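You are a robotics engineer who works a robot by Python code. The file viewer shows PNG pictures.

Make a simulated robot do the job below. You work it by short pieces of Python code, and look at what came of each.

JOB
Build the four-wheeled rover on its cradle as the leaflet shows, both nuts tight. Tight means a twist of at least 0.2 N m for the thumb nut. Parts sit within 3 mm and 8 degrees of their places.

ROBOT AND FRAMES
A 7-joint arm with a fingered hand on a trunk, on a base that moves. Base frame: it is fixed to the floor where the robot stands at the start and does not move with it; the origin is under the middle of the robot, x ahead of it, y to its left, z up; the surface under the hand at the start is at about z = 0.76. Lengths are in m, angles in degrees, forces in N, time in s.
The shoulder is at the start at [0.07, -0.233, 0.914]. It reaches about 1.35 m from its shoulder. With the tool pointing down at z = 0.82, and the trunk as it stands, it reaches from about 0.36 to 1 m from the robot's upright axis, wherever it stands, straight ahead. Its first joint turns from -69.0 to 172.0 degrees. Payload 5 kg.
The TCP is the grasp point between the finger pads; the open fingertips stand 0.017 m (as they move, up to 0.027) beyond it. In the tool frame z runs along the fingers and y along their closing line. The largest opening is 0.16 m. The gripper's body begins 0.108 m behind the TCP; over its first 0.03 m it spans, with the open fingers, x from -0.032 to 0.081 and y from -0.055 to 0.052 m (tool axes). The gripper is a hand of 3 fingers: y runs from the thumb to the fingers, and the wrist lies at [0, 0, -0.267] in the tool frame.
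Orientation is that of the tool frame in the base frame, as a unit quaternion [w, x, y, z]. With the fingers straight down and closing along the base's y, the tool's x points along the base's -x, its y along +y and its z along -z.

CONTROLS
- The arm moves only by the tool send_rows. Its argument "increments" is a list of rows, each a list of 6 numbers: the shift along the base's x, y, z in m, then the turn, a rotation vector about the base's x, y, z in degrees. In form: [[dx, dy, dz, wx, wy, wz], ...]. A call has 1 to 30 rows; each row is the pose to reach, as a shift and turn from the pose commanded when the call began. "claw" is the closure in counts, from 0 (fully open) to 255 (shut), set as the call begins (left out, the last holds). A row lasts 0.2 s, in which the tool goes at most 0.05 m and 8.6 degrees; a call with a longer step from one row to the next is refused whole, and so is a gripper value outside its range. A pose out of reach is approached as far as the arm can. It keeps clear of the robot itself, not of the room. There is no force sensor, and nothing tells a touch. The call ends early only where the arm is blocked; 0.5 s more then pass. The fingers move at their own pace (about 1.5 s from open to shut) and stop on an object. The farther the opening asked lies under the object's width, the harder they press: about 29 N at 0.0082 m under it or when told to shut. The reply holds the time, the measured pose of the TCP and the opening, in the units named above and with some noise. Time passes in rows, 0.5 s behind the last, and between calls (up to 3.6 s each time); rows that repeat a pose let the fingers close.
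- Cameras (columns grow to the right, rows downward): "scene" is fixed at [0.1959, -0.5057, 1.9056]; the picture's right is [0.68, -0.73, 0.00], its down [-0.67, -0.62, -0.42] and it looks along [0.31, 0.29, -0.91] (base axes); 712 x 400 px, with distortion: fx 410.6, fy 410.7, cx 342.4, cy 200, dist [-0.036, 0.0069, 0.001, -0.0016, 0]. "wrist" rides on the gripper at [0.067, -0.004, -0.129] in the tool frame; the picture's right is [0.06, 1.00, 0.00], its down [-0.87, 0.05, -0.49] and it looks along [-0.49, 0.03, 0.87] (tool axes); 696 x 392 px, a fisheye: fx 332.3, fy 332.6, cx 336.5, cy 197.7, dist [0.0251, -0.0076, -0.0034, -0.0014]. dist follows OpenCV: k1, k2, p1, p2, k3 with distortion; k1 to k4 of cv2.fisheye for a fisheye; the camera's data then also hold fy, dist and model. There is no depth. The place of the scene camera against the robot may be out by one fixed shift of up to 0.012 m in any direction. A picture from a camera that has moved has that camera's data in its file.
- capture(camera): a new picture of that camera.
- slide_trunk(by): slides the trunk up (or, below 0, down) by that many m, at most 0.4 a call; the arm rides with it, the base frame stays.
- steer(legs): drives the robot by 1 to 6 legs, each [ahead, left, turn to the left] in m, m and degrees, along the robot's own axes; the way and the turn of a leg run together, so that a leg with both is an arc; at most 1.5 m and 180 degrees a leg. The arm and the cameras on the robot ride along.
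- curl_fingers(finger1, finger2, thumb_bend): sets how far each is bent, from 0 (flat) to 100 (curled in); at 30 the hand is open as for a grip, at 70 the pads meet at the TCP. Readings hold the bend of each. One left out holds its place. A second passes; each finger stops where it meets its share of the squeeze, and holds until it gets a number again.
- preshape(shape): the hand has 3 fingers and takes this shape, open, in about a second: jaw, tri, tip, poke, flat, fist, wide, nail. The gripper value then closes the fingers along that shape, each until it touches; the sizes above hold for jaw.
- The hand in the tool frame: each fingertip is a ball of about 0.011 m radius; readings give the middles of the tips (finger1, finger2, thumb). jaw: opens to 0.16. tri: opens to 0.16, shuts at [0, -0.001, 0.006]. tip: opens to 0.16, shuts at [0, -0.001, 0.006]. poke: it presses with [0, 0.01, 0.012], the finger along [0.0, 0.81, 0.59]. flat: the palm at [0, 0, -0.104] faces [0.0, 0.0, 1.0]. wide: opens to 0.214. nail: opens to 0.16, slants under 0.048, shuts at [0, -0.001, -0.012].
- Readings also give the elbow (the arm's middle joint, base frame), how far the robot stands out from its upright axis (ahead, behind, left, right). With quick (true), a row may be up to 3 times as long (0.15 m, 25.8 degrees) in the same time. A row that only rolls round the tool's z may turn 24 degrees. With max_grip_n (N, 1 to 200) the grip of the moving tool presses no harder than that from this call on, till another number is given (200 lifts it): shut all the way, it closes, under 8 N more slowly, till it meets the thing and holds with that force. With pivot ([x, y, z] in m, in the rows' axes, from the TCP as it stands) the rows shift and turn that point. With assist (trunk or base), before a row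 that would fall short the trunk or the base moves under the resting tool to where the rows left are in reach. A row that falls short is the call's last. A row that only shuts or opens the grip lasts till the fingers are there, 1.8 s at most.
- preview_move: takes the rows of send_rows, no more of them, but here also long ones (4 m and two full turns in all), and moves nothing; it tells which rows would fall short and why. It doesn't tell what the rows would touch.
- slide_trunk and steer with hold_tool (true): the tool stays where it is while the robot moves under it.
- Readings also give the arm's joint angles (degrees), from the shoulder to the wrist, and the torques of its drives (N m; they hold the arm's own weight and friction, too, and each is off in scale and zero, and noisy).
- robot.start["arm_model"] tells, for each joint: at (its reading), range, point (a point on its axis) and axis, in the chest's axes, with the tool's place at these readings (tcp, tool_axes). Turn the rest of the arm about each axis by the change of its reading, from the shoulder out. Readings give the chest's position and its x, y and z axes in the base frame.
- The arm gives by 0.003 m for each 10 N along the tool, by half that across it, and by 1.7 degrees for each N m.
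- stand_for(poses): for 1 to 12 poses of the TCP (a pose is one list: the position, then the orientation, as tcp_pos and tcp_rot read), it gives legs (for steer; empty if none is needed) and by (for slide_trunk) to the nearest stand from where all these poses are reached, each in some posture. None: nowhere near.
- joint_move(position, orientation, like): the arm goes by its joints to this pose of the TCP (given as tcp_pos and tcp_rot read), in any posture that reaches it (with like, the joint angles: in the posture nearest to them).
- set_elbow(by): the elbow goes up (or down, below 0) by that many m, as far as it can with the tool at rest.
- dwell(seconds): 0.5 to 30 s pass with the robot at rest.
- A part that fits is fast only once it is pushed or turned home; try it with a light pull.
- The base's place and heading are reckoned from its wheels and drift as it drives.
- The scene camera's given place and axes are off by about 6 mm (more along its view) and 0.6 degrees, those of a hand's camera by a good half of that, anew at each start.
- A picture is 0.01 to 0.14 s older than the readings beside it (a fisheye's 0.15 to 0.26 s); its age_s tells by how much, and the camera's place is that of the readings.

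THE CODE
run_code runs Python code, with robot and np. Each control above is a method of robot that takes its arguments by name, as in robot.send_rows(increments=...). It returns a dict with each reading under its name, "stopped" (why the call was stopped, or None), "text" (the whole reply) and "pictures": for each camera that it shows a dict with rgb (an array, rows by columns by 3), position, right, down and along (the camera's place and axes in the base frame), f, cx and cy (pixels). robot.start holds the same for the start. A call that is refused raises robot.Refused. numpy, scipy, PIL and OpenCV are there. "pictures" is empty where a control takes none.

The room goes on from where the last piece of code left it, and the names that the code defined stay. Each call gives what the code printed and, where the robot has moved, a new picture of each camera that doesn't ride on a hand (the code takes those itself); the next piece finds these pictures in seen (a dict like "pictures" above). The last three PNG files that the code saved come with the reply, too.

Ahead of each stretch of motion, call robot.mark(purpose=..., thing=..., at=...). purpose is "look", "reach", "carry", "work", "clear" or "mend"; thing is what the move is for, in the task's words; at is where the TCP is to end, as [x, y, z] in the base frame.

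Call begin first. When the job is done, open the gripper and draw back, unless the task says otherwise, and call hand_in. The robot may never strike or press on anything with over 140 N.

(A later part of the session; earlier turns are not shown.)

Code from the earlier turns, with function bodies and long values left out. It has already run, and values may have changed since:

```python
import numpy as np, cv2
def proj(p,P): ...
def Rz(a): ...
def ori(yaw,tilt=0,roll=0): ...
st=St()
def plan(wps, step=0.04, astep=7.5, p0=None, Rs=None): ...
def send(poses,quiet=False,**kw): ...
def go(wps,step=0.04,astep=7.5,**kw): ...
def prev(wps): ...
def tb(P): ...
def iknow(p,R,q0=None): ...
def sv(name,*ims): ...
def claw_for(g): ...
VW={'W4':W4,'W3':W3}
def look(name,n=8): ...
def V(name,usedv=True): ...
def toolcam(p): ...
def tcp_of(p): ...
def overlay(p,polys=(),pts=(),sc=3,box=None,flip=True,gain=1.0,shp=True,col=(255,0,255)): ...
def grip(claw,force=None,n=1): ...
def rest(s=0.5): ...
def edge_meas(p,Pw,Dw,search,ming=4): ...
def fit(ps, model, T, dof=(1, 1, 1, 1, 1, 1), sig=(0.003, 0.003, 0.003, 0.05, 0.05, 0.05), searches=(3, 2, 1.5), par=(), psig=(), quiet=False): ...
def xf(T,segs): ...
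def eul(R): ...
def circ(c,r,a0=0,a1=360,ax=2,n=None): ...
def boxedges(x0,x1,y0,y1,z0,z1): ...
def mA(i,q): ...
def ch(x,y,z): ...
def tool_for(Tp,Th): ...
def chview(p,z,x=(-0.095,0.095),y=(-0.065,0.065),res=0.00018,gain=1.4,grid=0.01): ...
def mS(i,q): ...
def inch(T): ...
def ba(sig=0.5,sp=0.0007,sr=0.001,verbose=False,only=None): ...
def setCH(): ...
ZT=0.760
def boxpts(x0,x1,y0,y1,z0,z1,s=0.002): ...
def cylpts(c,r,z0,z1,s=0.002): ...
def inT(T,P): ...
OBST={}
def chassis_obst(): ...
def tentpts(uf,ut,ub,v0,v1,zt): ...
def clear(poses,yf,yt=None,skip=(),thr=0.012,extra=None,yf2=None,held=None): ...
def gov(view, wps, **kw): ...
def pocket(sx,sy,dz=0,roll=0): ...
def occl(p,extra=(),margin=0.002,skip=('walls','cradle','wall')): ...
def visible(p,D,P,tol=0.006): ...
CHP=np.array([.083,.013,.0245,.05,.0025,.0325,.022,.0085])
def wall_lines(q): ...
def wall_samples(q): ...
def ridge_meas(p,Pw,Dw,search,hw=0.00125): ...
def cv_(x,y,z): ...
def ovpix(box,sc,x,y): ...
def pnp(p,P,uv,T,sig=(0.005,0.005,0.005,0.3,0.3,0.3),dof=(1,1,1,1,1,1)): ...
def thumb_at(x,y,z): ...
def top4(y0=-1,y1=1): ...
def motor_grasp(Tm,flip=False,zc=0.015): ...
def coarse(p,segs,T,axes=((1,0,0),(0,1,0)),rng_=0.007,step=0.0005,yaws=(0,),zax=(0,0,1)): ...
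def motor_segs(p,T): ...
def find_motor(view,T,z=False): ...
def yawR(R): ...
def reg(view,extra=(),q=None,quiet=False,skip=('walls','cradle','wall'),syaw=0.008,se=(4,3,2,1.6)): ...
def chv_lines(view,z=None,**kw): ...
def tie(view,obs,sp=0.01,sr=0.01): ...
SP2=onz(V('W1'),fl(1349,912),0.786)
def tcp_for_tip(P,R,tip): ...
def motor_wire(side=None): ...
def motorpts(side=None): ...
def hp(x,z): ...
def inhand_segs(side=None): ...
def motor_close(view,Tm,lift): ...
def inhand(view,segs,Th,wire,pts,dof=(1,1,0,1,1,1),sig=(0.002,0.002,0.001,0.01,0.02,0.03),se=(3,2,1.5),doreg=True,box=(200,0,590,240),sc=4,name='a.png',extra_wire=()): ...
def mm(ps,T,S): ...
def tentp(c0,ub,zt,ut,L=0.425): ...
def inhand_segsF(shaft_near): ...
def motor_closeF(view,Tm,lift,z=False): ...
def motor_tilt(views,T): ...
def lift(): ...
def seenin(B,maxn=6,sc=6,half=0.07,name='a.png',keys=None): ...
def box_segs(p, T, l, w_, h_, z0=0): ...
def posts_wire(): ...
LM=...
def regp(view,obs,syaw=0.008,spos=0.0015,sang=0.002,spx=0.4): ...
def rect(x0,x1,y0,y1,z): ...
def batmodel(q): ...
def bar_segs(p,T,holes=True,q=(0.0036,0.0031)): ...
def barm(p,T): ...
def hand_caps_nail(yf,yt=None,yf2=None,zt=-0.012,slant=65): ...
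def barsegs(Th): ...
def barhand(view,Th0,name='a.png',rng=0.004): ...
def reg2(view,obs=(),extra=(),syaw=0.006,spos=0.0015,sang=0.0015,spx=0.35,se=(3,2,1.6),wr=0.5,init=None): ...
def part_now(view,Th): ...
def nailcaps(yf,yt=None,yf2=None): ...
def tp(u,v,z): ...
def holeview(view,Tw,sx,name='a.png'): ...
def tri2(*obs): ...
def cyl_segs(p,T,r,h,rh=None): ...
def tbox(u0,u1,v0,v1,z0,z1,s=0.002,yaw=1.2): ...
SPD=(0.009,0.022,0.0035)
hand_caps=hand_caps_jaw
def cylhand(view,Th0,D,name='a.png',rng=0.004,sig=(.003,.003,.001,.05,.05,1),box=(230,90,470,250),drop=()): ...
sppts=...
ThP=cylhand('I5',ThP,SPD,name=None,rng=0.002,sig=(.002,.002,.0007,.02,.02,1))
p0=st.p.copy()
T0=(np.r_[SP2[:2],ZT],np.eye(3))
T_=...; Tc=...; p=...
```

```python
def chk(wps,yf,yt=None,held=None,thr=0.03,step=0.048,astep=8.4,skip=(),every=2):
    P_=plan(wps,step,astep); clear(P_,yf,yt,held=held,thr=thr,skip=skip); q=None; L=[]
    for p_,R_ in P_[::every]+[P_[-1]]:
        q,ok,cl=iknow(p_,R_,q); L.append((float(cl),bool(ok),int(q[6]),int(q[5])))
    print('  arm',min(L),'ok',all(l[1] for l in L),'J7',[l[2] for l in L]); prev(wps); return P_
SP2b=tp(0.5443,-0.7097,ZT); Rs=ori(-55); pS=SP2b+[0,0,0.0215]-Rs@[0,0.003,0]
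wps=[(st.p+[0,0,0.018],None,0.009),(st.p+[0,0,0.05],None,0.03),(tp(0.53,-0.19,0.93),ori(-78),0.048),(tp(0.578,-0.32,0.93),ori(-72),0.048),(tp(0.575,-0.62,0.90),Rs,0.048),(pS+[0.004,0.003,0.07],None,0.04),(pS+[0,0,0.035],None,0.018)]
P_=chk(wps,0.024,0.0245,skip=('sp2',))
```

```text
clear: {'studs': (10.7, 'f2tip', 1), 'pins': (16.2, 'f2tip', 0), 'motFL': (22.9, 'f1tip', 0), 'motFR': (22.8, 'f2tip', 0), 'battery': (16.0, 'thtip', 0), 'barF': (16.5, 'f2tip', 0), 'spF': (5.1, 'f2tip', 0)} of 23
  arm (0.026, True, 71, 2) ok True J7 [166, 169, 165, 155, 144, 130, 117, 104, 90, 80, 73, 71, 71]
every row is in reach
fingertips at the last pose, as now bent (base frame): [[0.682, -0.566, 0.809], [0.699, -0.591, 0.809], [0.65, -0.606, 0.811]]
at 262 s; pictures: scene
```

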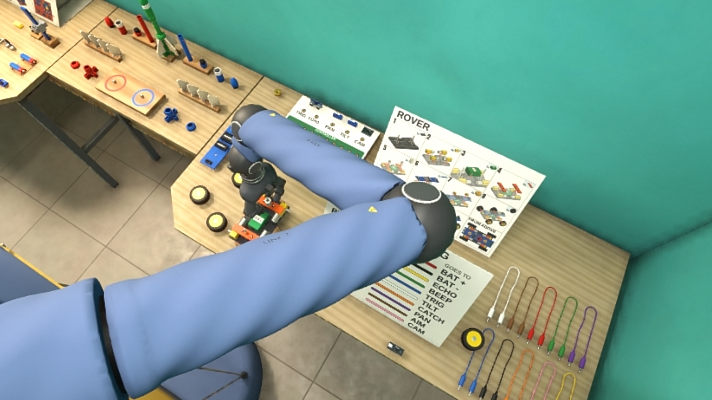

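```python
robot.mark(purpose="reach",thing="white spacer 2",at=list(pS))
send(P_); rest(); look('J1'); p=V('J1')
T0=(SP2b.copy(),np.eye(3)); Tc=coarse(p,cyl_segs(p,T0,*SPD),T0,rng_=0.006); TS=fit(p,cyl_segs(p,Tc,*SPD),Tc,dof=(1,1,0,0,0,0))
t,Rv=tcp_of(p); print(tb(TS[0]),np.round(Rv.T@(TS[0]-t)*1000,1))
sv('a.png',overlay(p,xf(TS,cyl_segs(p,TS,*SPD)),sc=2.3,gain=1.3))
```

```text
t 267.9 tcp [0.6721, -0.592, 0.8161] err mm [ 1.7 -1.  -0.4] deg [-0.2 -0.  -0.4] gap 0.0256 stopped None
 view 0 n 100 / 108 med|e| 0.2 per edge [-0.1, 0.3, 0.1, 0.2, -0.5]
 sd [0.05 0.05] par []
[ 0.54260808 -0.71018746  0.76      ] [ 1.1  1.4 54.8]
at 268 s; pictures: scene, a.png
```

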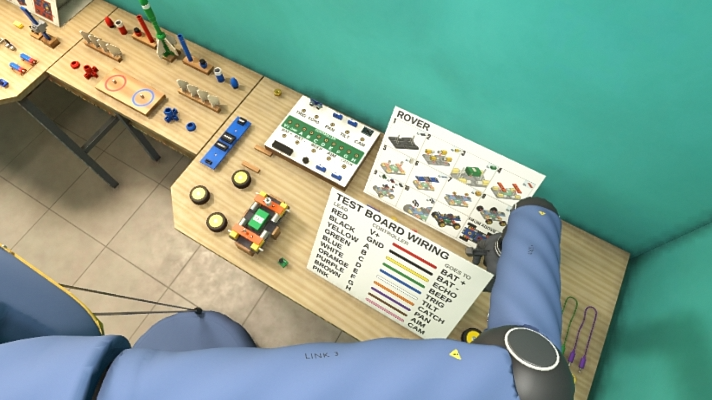

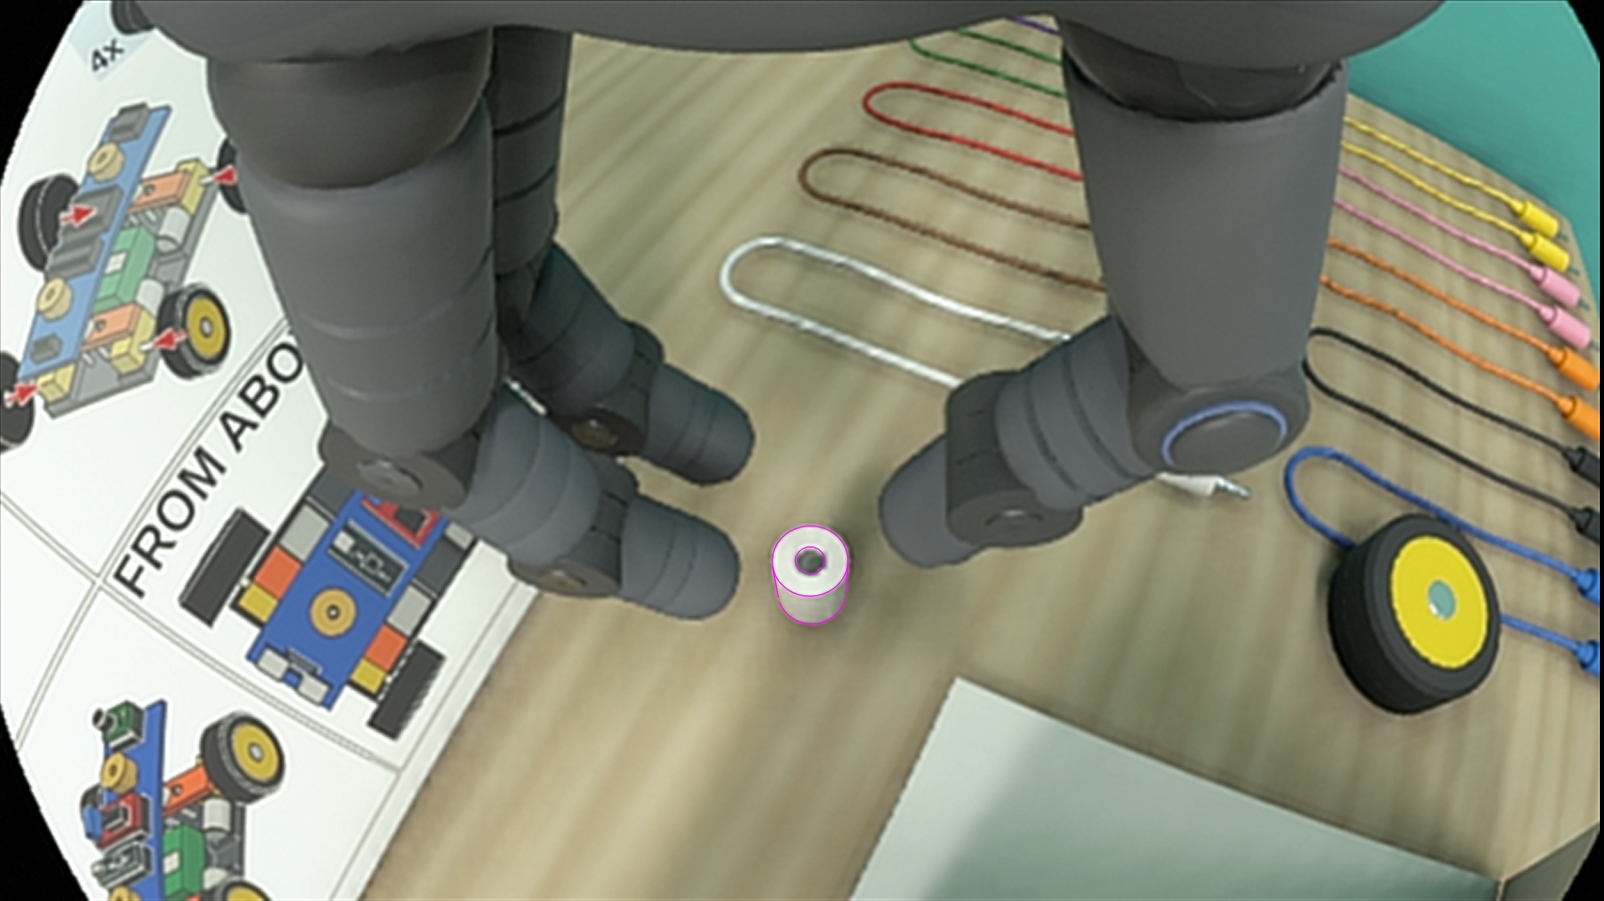

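```python
p0=st.p.copy(); d=st.R@np.array([0.0011,-0.0028,0])
go([(p0+d-[0,0,0.009],None,0.01),(p0+d-[0,0,0.018],None,0.009),(p0+d-[0,0,0.0333],None,0.0055)])
rest(); look('J2'); p=V('J2')
Tc=coarse(p,cyl_segs(p,TS,*SPD),TS,rng_=0.004); TS2=fit(p,cyl_segs(p,Tc,*SPD),Tc,dof=(1,1,1,0,0,0),sig=(.003,.003,.001,1,1,1))
t,Rv=tcp_of(p); ins=Rv.T@(TS2[0]-t); print(np.round(ins*1000,1))
sv('a.png',overlay(p,xf(TS2,cyl_segs(p,TS2,*SPD)),sc=4,box=(230,90,470,250),gain=1.2))
```

```text
t 269.8 tcp [0.6681, -0.5922, 0.7834] err mm [ 0.7 -0.5  0.2] deg [-0.2 -0.  -0.4] gap 0.0256 stopped None
 view 0 n 97 / 108 med|e| 0.17 per edge [-0.2, 0.3, 0.1, -0.0, -0.4]
 sd [0.14 0.14 0.4 ] par []
[-0.9  4.7 22.1]
at 270 s; pictures: scene, a.png
```

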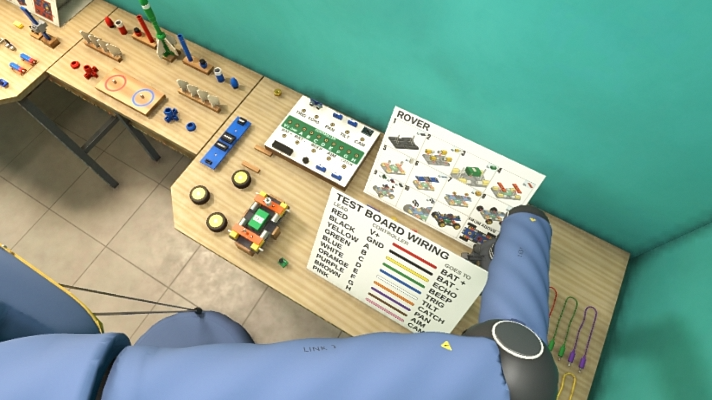

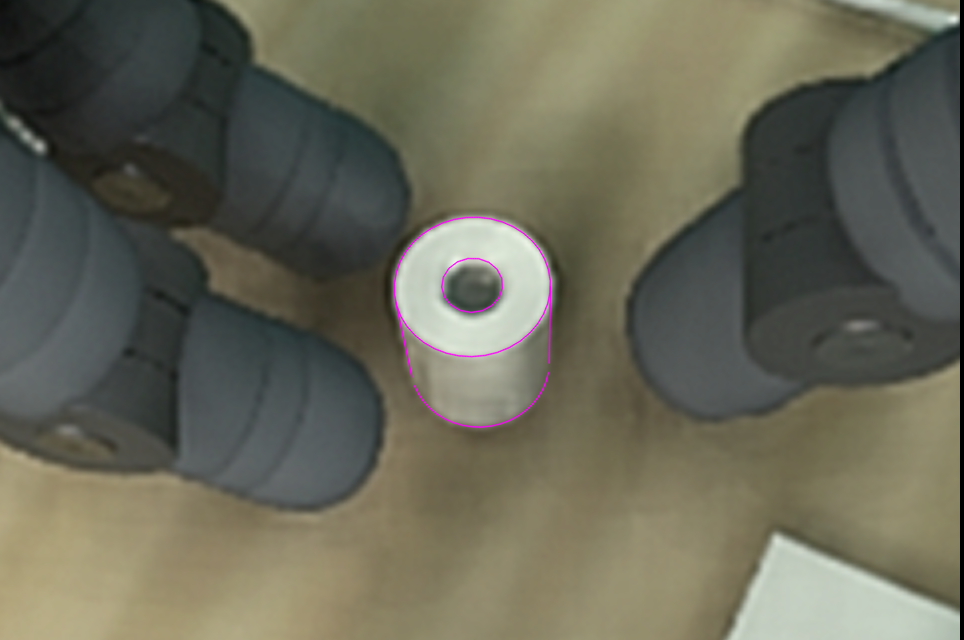

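```python
p1=st.p+st.R@np.array([-0.0007,0,0.0006])
send([(p1,st.R.copy())]*5,claw=claw_for(0.0035),max_grip_n=7); print(st.last['fingertips'])
robot.mark(purpose="carry",thing="white spacer 2 onto the near stud",at=list(ch(-0.056,0,0.053)))
go([(st.p+[0,0,0.010],None,0.005),(st.p+[0,0,0.03],None,0.01)]); print(st.last['fingertips'])
look('J3')
ThQ=cylhand('J3',(np.array([0,0.0048,0.0213]),Rv.T.copy()),SPD)
```

```text
t 272.3 tcp [0.6692, -0.5926, 0.7826] err mm [ 1.4 -0.3  0. ] deg [-0.2 -0.  -0.4] gap 0.0063 stopped None
[[0.0147, 0.0127, 0.0063], [-0.015, 0.0121, 0.0063], [0.0011, -0.0143, 0.0042]]
t 273.6 tcp [0.6695, -0.5917, 0.8116] err mm [ 1.7  0.6 -1. ] deg [-0.1 -0.2 -0.5] gap 0.0063 stopped None
[[0.0147, 0.0127, 0.0063], [-0.015, 0.0121, 0.0063], [0.0011, -0.0143, 0.0042]]
 view 0 n 63 / 108 med|e| 0.34 per edge [-0.1, -0.3, -0.1, 0.6, 0.1]
 sd [0.31 0.14 0.63 6.26 8.75] par []
 in hand: base [-0.   5.  21.7] top [-0.6  4.3 -0.2] lean [-1.4 -1.7]
at 274 s; pictures: scene, a.png
```

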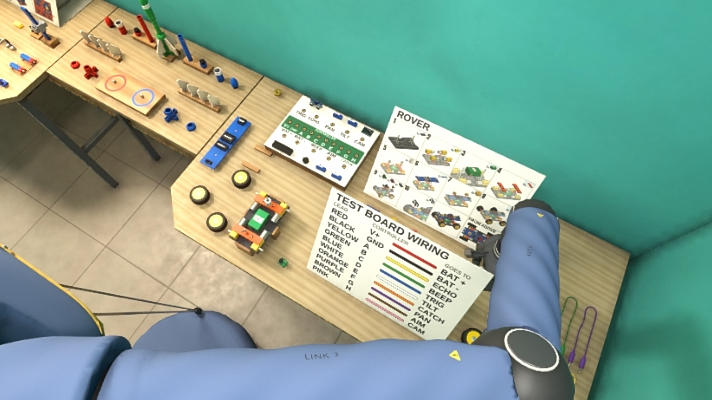

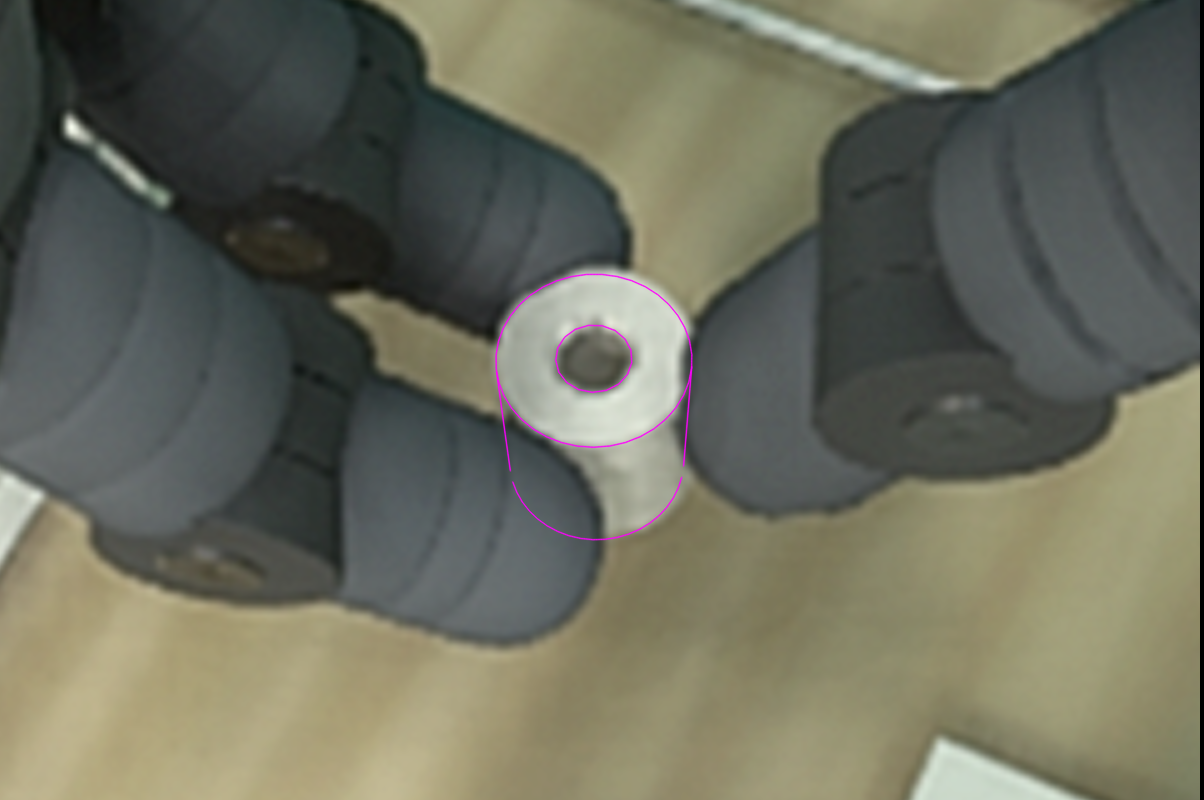

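```python
def vis_hand(p,P,rd,margin=0.0008):
    # P in the camera's frame of reference (tool or base); hidden by the fingers?
    t,R=tcp_of(p); ft=np.array(rd['fingertips']); Q=(P-t)@R; c=(p['position']-t)@R
    ok=np.ones(len(Q),bool); D=Q-c; Ln=np.linalg.norm(D,axis=1); D/=Ln[:,None]
    for n,a,b,r in hand_caps(ft[0,1],-ft[2,1],ft[1,1])[:9]:
        for s in np.linspace(a,b,12):
            al=(s-c)@D.T; d=np.linalg.norm(s-c-al[:,None]*D,axis=1); ok&=~((d<r+margin)&(al-np.sqrt(np.maximum((r+margin)**2-d*d,0))<Ln+0.002))
    return ok
def vis_segs(p,T,segs,rd,margin=0.0008):
    out=[]
    for s in segs:
        s=np.array(s,float)
        if len(s)==2: s=np.linspace(s[0],s[1],max(4,int(np.linalg.norm(s[1]-s[0])/0.001)))
        ok=vis_hand(p,inT(T,s),rd,margin); i=0
        while i<len(s):
            j=i
            while j<len(s) and ok[j]: j+=1
            if j-i>=4: out.append(s[i:j])
            i=j+1
    return out
def cylhand(view,Th0,D,name='a.png',rng=0.003,sig=(.003,.003,.0007,.04,.04,1),box=(230,90,470,250)):
    p=toolcam(VW[view]); rd=VW[view]['rd']; sg=lambda T:vis_segs(p,T,cyl_segs(p,T,*D),rd,0.0003)
    T=coarse(p,sg(Th0),Th0,rng_=rng) if rng else Th0
    S_=sg(T); T=fit(p,S_,T,dof=(1,1,1,1,1,0),sig=sig); ax=T[1][:,2]; print(' in hand: base',np.round(T[0]*1000,1),'top',np.round((T[0]+ax*D[1])*1000,1),'lean',np.round(np.degrees(ax[:2]),1))
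    if name: sv(name,overlay(p,xf(T,S_),sc=5,box=box,gain=1.2))
    return T
cylhand('I5',(np.array([0,0.0048,0.0210]),Rv.T.copy()),SPD,name=None)
ThQ=cylhand('J3',(np.array([0,0.0048,0.0213]),Rv.T.copy()),SPD)
Tp=(ch(-0.054,0,0.0725),Rz(-20)); pH,RH=tool_for(Tp,ThQ); pH=pH+cv_(0.3,0.3,0); print(pH,eul(RH),yawR(RH))
wps=[(tp(0.556,-0.69,0.86),None,0.03),(tp(0.575,-0.61,0.91),None,0.048),(tp(0.578,-0.32,0.93),ori(-64),0.048),(tp(0.51,-0.20,0.93),None,0.048),(pH+cv_(40,-25,22),RH,0.048),(pH+cv_(0,0,6),None,0.025),(pH,None,0.003)]
P_=chk(wps,0.0125,0.014,held=inT(ThQ,sppts),skip=('sp2',))
```

```text
view 0 n 40 / 47 med|e| 0.22 per edge [-0.2, 0.4, -0.2, -0.0, 0.0, -0.2]
 sd [ 0.37  0.21  0.54 10.98 13.19] par []
 in hand: base [ 0.4  4.4 20.4] top [ 0.4  5.2 -1.6] lean [0.  2.2]
 view 0 n 44 / 47 med|e| 0.23 per edge [-0.2, 0.2, -0.2, 0.0, -0.2, -0.0]
 sd [ 0.36  0.25  0.55 12.47 11.47] par []
 in hand: base [-0.5  3.8 21.2] top [-0.5  4.2 -0.8] lean [0. 1.]
[ 0.29689652 -0.04807682  0.89433738] [ 1.7901e+02 -4.0000e-02  1.0467e+02] -75.33301099750224
  clear: {'studs': (3.8, 'held', 23), 'card': (29.0, 'thprox', 13)} of 24
  arm (0.032, True, 74, 3) ok False J7 [74, 78, 85, 96, 107, 118, 128, 139, 151, 165, 172, 172, 172]
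every row is in reach
fingertips at the last pose, as now bent (base frame): [[0.306, -0.031, 0.888], [0.313, -0.061, 0.888], [0.284, -0.053, 0.89]]
at 274 s; pictures: scene, a.png
```

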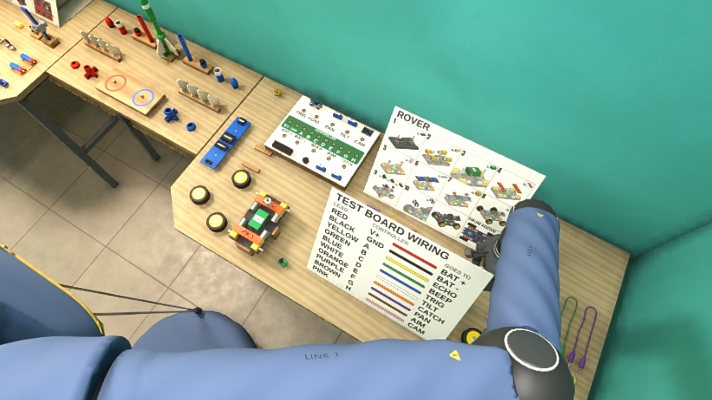

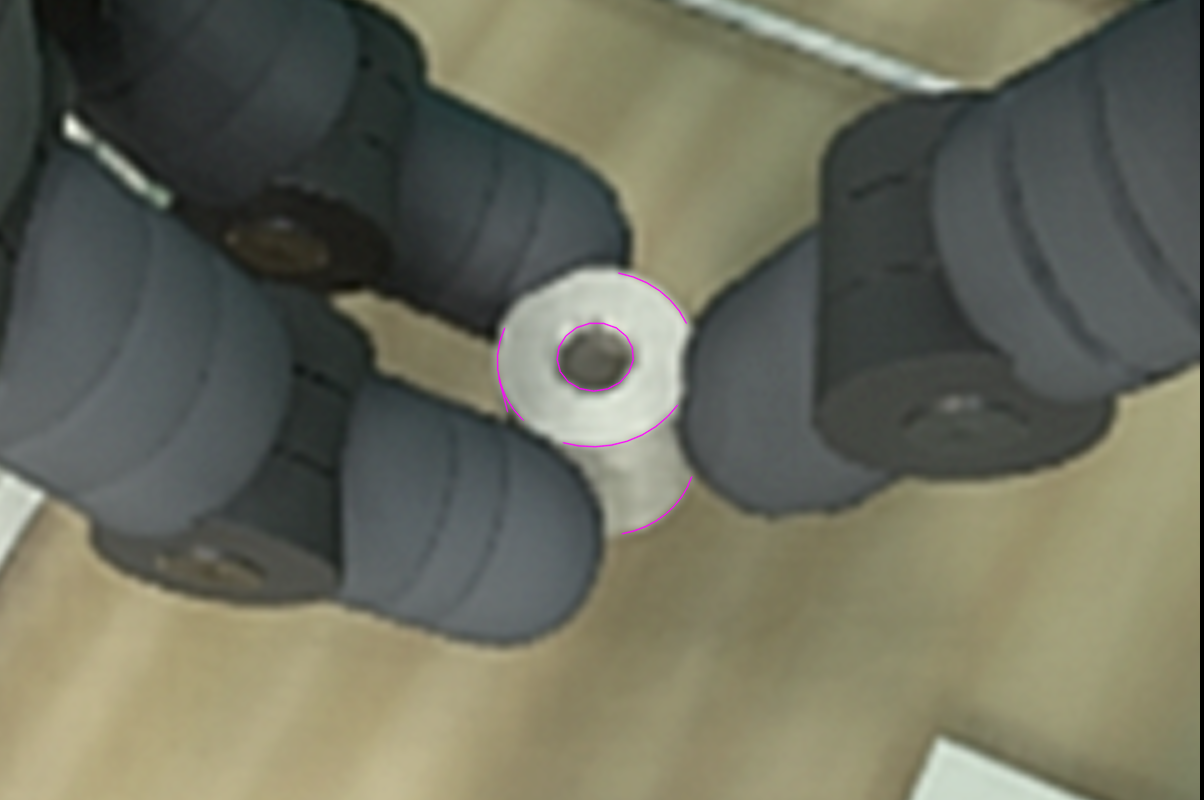

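```python
Tp=(ch(-0.054,0,0.0725),Rz(0)); pH,RH=tool_for(Tp,ThQ); pH=pH+cv_(0.3,0.3,0); print(pH,yawR(RH))
wps=[(tp(0.556,-0.69,0.86),None,0.03),(tp(0.575,-0.61,0.91),None,0.048),(tp(0.582,-0.32,0.93),RH,0.048),(tp(0.52,-0.19,0.93),None,0.048),(pH+cv_(40,-20,22),RH,0.048),(pH+cv_(0,0,6),None,0.025),(pH,None,0.003)]
P_=chk(wps,0.0125,0.014,held=inT(ThQ,sppts),skip=('sp2',))
send(P_); del OBST['sp2']; rest(); look('J4')
ThQ=cylhand('J4',ThQ,SPD,name=None,rng=0.002,sig=(.002,.002,.0007,.02,.02,1)); Tw=part_now('J4',ThQ)
bb=(250,0,570,200)
def postview(view,Tw,D,bb,bh,extra=()):
    sv('a.png',overlay(V(view),xf(st.CH,posts_wire())+xf(Tw,cyl_segs(V(view),Tw,*D)),sc=5,box=bb,gain=1.4))
    sv('b.png',overlay(V(view),xf(st.CH,posts_wire())+xf(Tw,cyl_segs(V(view),Tw,*D)),sc=10,box=bh,gain=1.2),overlay(V(view),[],sc=10,box=bh,gain=1.2))
bh=(300,100,380,200); postview('J4',Tw,SPD,bb,bh)
```

```text
[ 0.29734119 -0.04945715  0.89433738] -55.333010997502235
  clear: {'studs': (3.8, 'held', 24)} of 25
  arm (0.032, True, 74, 3) ok True J7 [74, 78, 85, 94, 102, 110, 118, 126, 134, 143, 152, 157, 156, 156]
every row is in reach
fingertips at the last pose, as now bent (base frame): [[0.3, -0.031, 0.888], [0.316, -0.056, 0.888], [0.286, -0.059, 0.89]]
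t 279.6 tcp [0.2986, -0.0526, 0.895] err mm [ 1.3 -3.1  0.7] deg [ 0.3  0.1 -0.2] gap 0.0055 stopped None
 view 0 n 40 / 45 med|e| 0.21 per edge [-0.3, 0.2, -0.3, -0.1, -0.1, -0.3]
 sd [ 0.32  0.2   0.54 10.34 10.37] par []
 in hand: base [-0.3  4.1 20.8] top [-0.3  4.9 -1.2] lean [0.  1.9]
 part in chassis (array([-52.1,  -1.4,  73.1]), array([ -0.24,   0.94, -12.66]))
at 280 s; pictures: scene, a.png, b.png
```

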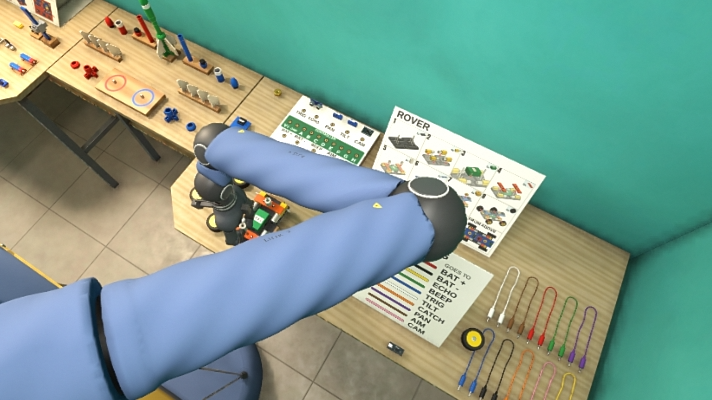

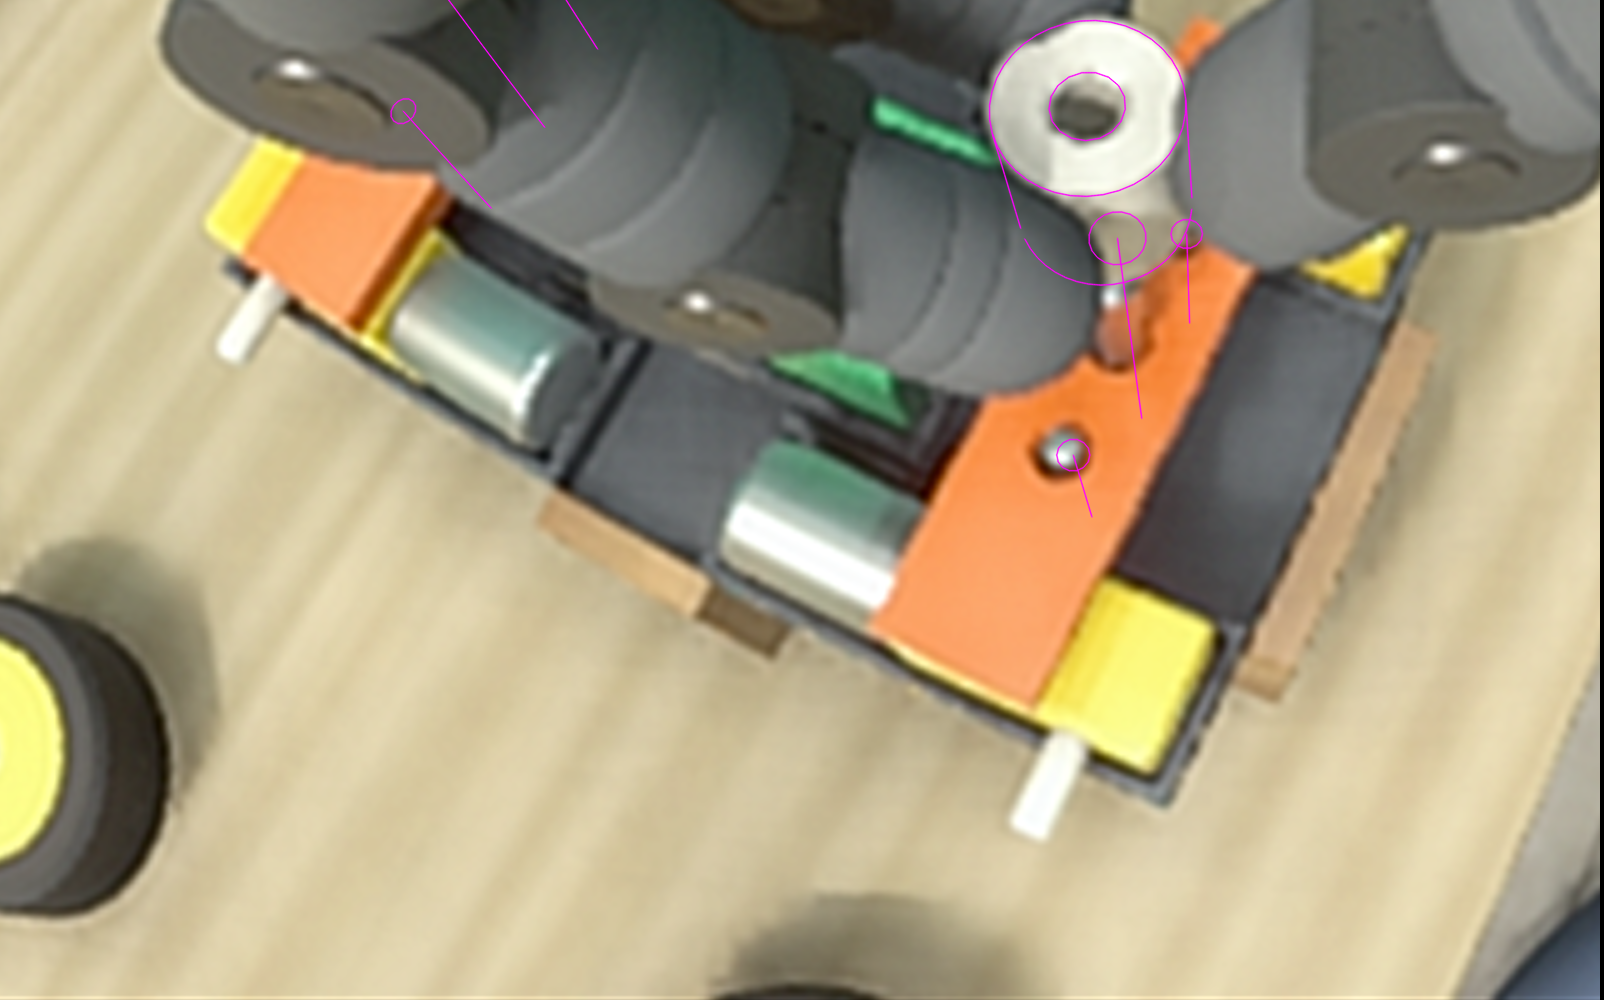

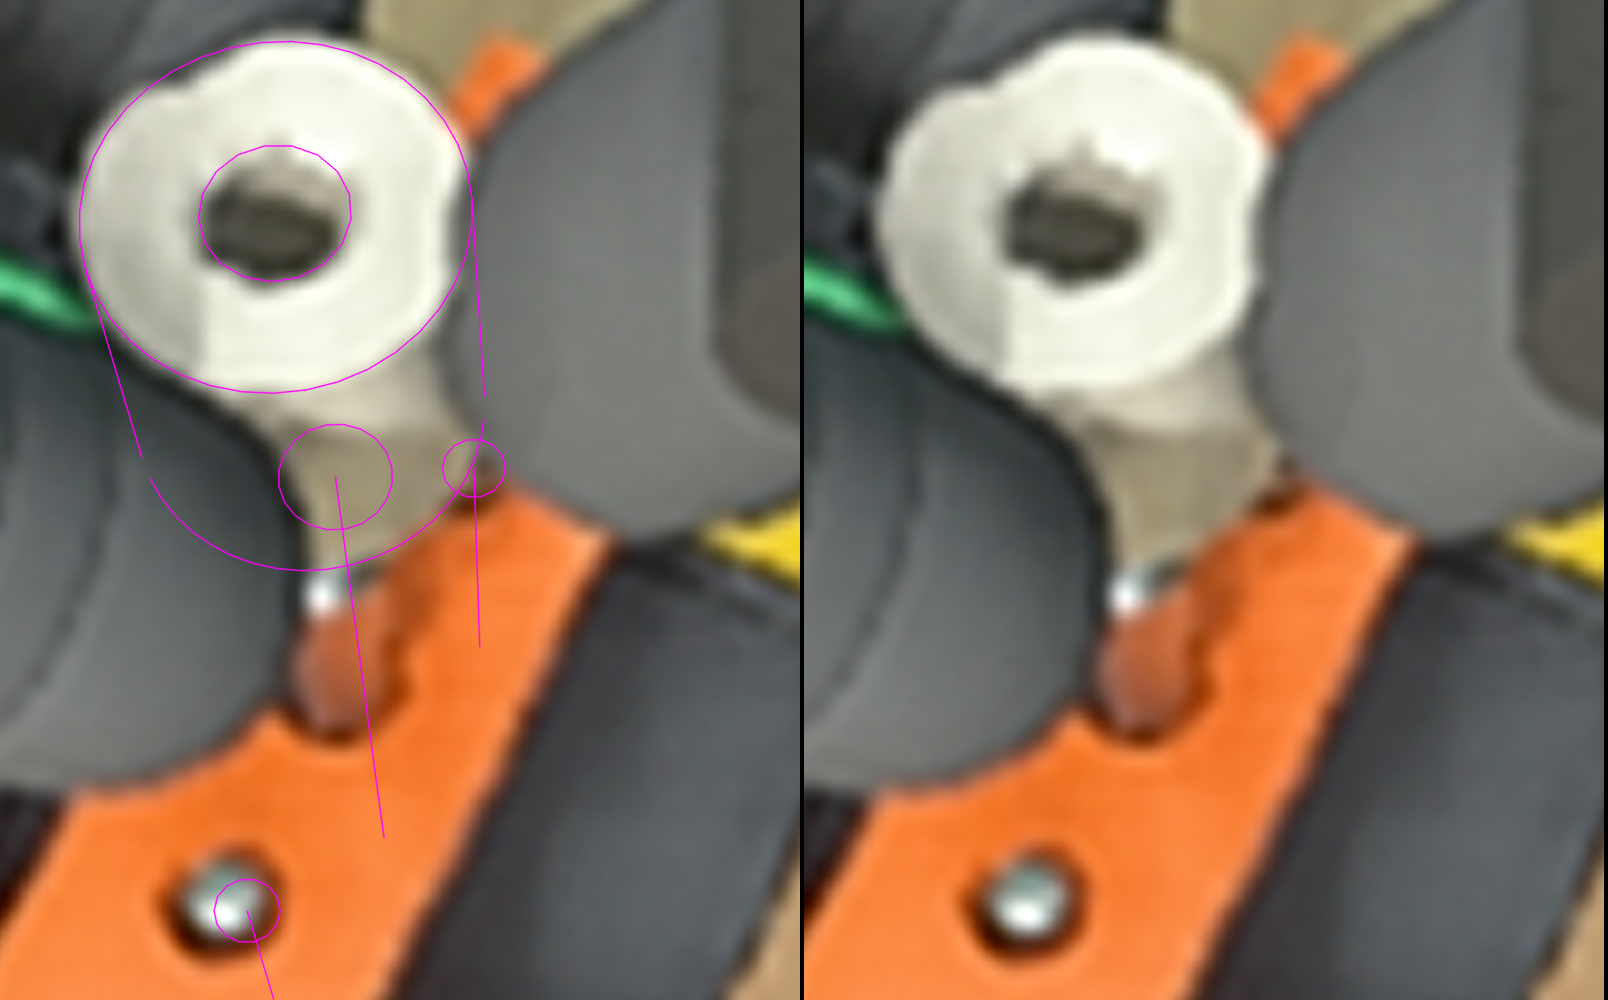

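```python
obs=[('pinNL',ovpix(bh,10,224,899)),((-54,0,30),ovpix(bh,10,340,680))]
regp('J4',obs); part_now('J4',ThQ)
reg2('J4',obs,[inT(Tw,sppts)]); Tw=part_now('J4',ThQ)
sv('b.png',overlay(V('J4'),xf(st.CH,posts_wire()+wall_lines(CHP)+[circ((-.054,0,.030),.0026),circ((-.054,0,.055),.0031)])+xf(Tw,cyl_segs(V('J4'),Tw,*SPD)+[circ((0,0,0),.0035)]),sc=5,box=(270,20,560,200),gain=1.4))
```

```text
regp J4 res [0.1, 0.7, -0.2, -0.8] dv [-1.5 -0.1 -1.2] [ 0.01  0.04 -0.03 -0.25]
 part in chassis (array([-53.7,  -1.3,  71.9]), array([ -0.23,   0.98, -12.94]))
 reg2 J4 n 26 / 71 med 0.24 pts [0.2, 0.5, -0.2, -0.8] dv [-1.4 -0.6 -2.4] [-0.01  0.02 -0.03 -0.44]
 part in chassis (array([-53.6,  -1.6,  70.7]), array([ -0.24,   0.96, -13.13]))
at 280 s; pictures: b.png
```

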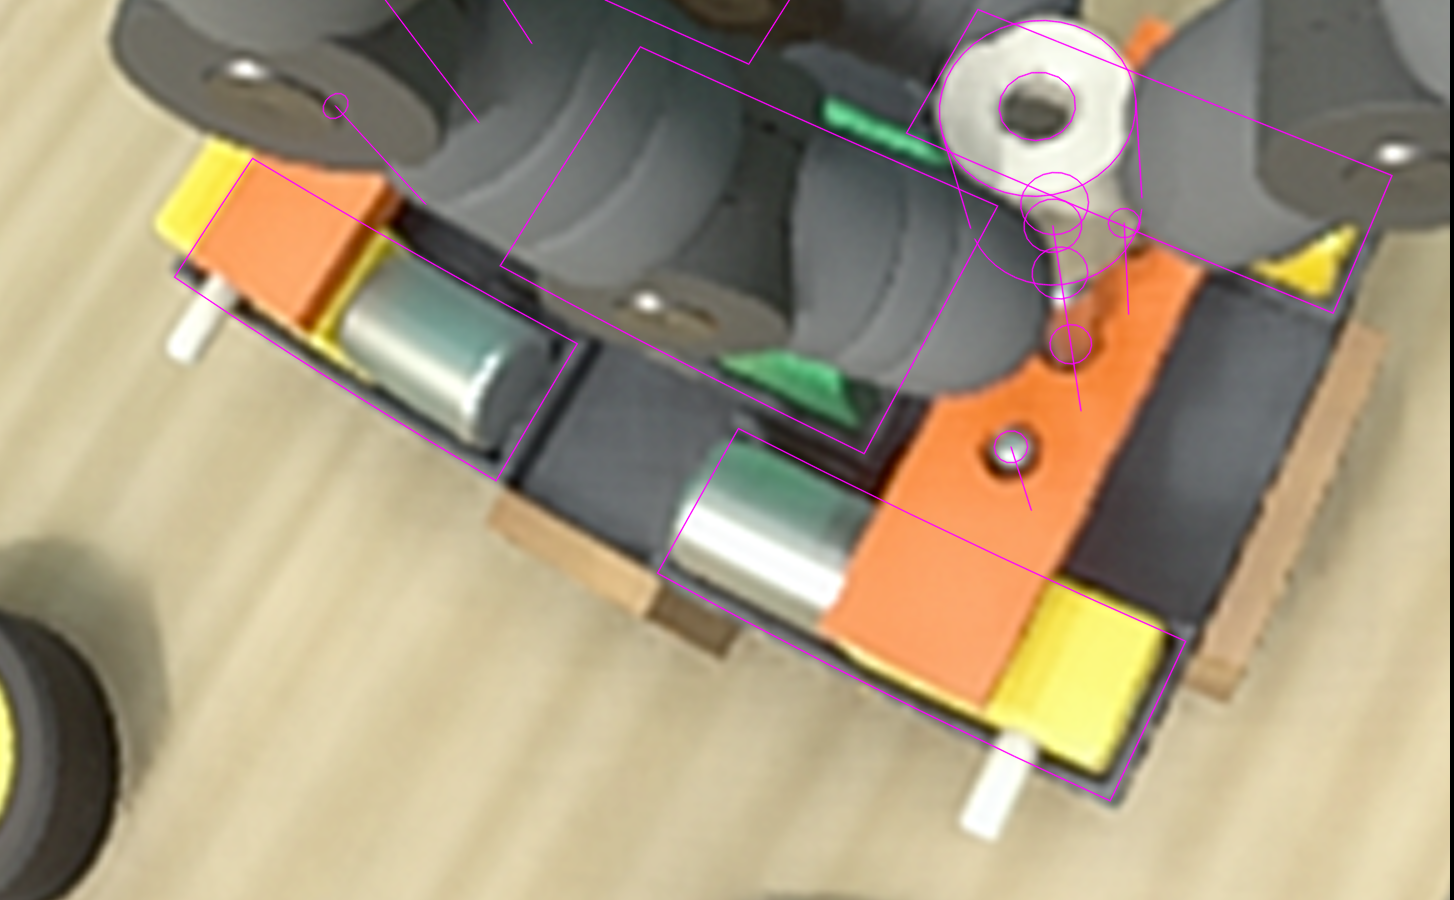

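```python
def track(v0,v1,pts,half=9):
    # follow the image patches of chassis points from picture v0 to v1; returns observations for regp
    a=cv2.cvtColor(VW[v0]['rgb'],cv2.COLOR_RGB2GRAY).astype(np.float32);b=cv2.cvtColor(VW[v1]['rgb'],cv2.COLOR_RGB2GRAY).astype(np.float32)
    st.dv[v1]=st.dv[v0].copy(); out=[]
    for k in pts:
        X=inT(st.CH,np.array(LM[k] if isinstance(k,str) else k,float)[None]/1000)[0];u0=proj(V(v0),X);u1=proj(V(v1),X)
        s=np.linalg.norm(V(v0)['position']-X)/np.linalg.norm(V(v1)['position']-X); up=4
        def patch(im,u,h,sc): return cv2.warpAffine(im,np.array([[sc/up,0,u[0]-h*sc],[0,sc/up,u[1]-h*sc]]),(2*h*up+1,)*2,flags=cv2.INTER_CUBIC|cv2.WARP_INVERSE_MAP)
        r=cv2.matchTemplate(patch(b,u1,half+6,1),patch(a,u0,half,1/s),cv2.TM_CCOEFF_NORMED);j=np.unravel_index(r.argmax(),r.shape)
        if r.max()>0.8: out.append((k,u1+(np.array(j[::-1])/up-6)))
    print(' tracked',len(out),'of',len(pts)); return out
go([(st.p+cv_(-0.3,0.9,-1.0),None,0.003)]); rest(); look('J5')
TP=['pinNL',(-68,60,14),(-82,49,9),(68,60,14),(-14,49,9),(14,49,9),(-54,0,30)]
regp('J5',track('J4','J5',TP)); Tw=part_now('J5',ThQ)
```

```text
t 280.7 tcp [0.2988, -0.0498, 0.895] err mm [ 1.9 -1.2  1.7] deg [ 0.3  0.1 -0.2] gap 0.0055 stopped None
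 tracked 7 of 7
 regp J5 res [-0.0, -0.2, -0.2, 0.0, -0.0, 0.1, -0.0, 0.2, -0.0, 0.2, -0.2, -0.1, 0.4, -0.2] dv [-1.1 -0.2 -3. ] [-0.02  0.03 -0.03 -0.42]
 part in chassis (array([-54.3,  -0.6,  70.3]), array([ -0.14,   1.02, -13.1 ]))
at 281 s; pictures: scene
```

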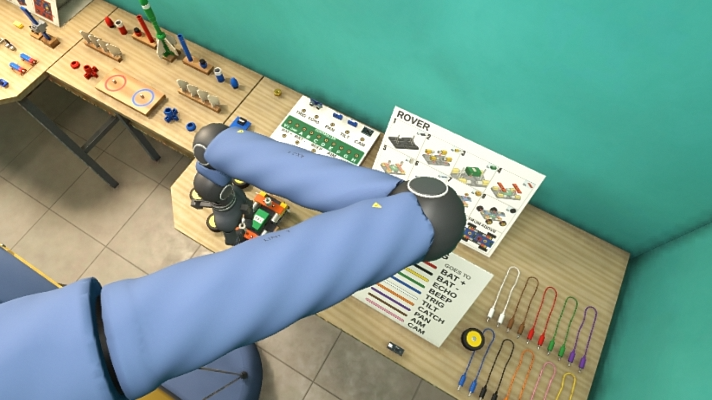

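```python
p0=st.p.copy()
go([(p0+cv_(0.1,0.3,-1.5),None,0.003),(p0+cv_(0.1,0.3,-7),None,0.0017),(p0+cv_(0.0,0.3,-14),None,0.0035)]); rest(); look('J6')
ThQ6=cylhand('J6',ThQ,SPD,rng=0.002,sig=(.002,.002,.002,.05,.05,1)); print(st.last['fingertips'])
```

```text
t 283.3 tcp [0.2966, -0.05, 0.8792] err mm [-0.2 -1.6 -0.1] deg [ 0.3  0.1 -0.2] gap 0.0049 stopped None
 view 0 n 42 / 44 med|e| 0.22 per edge [0.1, 0.2, -0.3, 0.0, 0.1, 0.4]
 sd [ 0.44  0.29  0.77 14.71 14.47] par []
 in hand: base [-0.6  3.4 20. ] top [ 0.2  5.  -2. ] lean [2.  4.2]
[[0.0148, 0.0124, 0.0059], [-0.0149, 0.0126, 0.0055], [0.0011, -0.0143, 0.0042]]
at 284 s; pictures: scene, a.png
```

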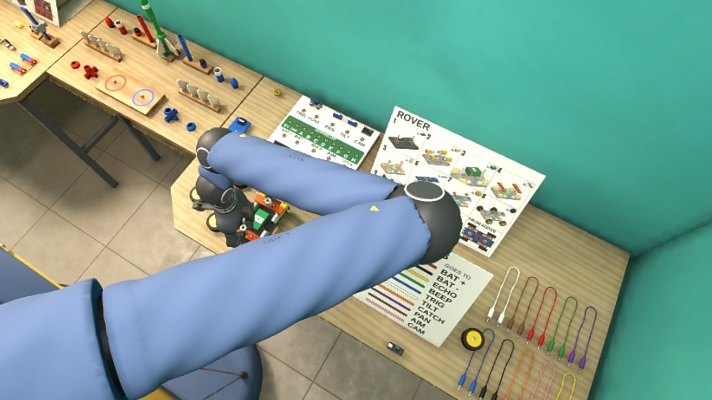

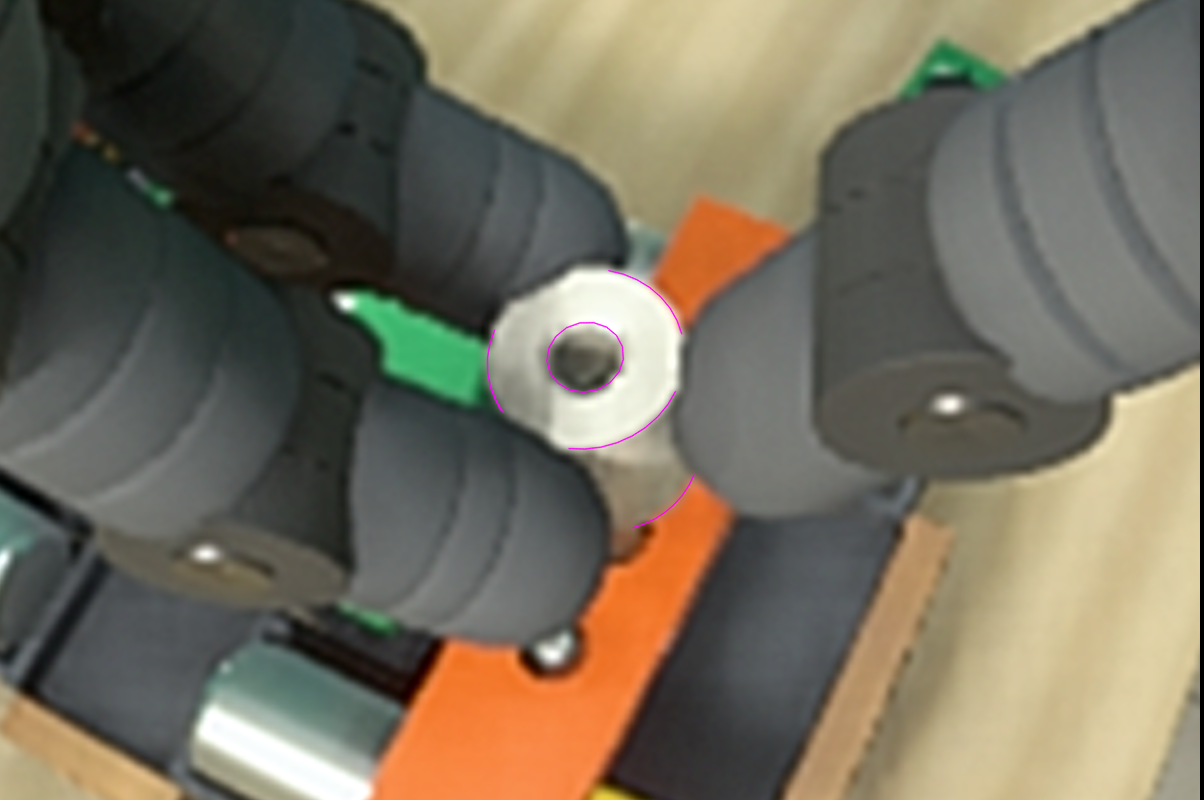

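```python
p0=st.p.copy()
go([(p0+cv_(-0.3,0,-8),None,0.004),(p0+cv_(-0.3,0,-19),None,0.0055),(p0+cv_(-0.3,0,-23),None,0.003)])
robot.mark(purpose="clear",thing="white spacer 2",at=list(st.p+[0,0,0.05]))
grip(claw_for(0.03),force=20)
rest(); look('J7')
p=V('J7'); T0=(ch(-0.054,0,0.030),np.eye(3)); Tc=coarse(p,cyl_segs(p,T0,*SPD),T0,rng_=0.003); T_=fit(p,cyl_segs(p,Tc,*SPD),Tc,dof=(1,1,1,0,0,0)); print(inch(T_))
sv('a.png',overlay(p,xf(T_,cyl_segs(p,T_,*SPD)),sc=4,box=(230,50,570,250),gain=1.2))
OBST['spN']=inT((ch(-0.054,0,0.030),np.eye(3)),sppts)
c=tp(0.52,0.17,0.776); seenin(c,4,half=0.13,name='b.png',keys=['I0','I1','I2','I4','E1','F1','J4','H4','G1','I5'])
sv('c.png',overlay(V('I0'),[],sc=2.3))
```

```text
t 285.6 tcp [0.2962, -0.0503, 0.8563] err mm [-0.3 -1.9 -0. ] deg [ 0.3  0.1 -0.2] gap 0.0054 stopped None
t 286.7 tcp [0.2972, -0.049, 0.8563] err mm [ 0.7 -0.6 -0. ] deg [ 0.3  0.1 -0.2] gap 0.0303 stopped None
   tips [[0.015, 0.0245, 0.0056], [-0.0153, 0.0261, 0.0061], [0.0001, -0.0265, 0.0049]] bend [63.0, 62.0, 62.0]
 view 0 n 90 / 108 med|e| 0.16 per edge [-0.1, 0.2, 0.0, -0.1, -0.7]
 sd [0.15 0.14 0.46] par []
(array([-53.9,   0.4,  33. ]), array([  0.  ,   0.  , -12.57]))
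[('I2', np.float64(0.16), [152.0, 39.0]), ('I4', np.float64(0.19), [179.0, 35.0]), ('I1', np.float64(0.19), [182.0, 36.0]), ('I0', np.float64(0.25), [220.0, 28.0])]
at 287 s; pictures: scene, a.png, b.png, c.png
```

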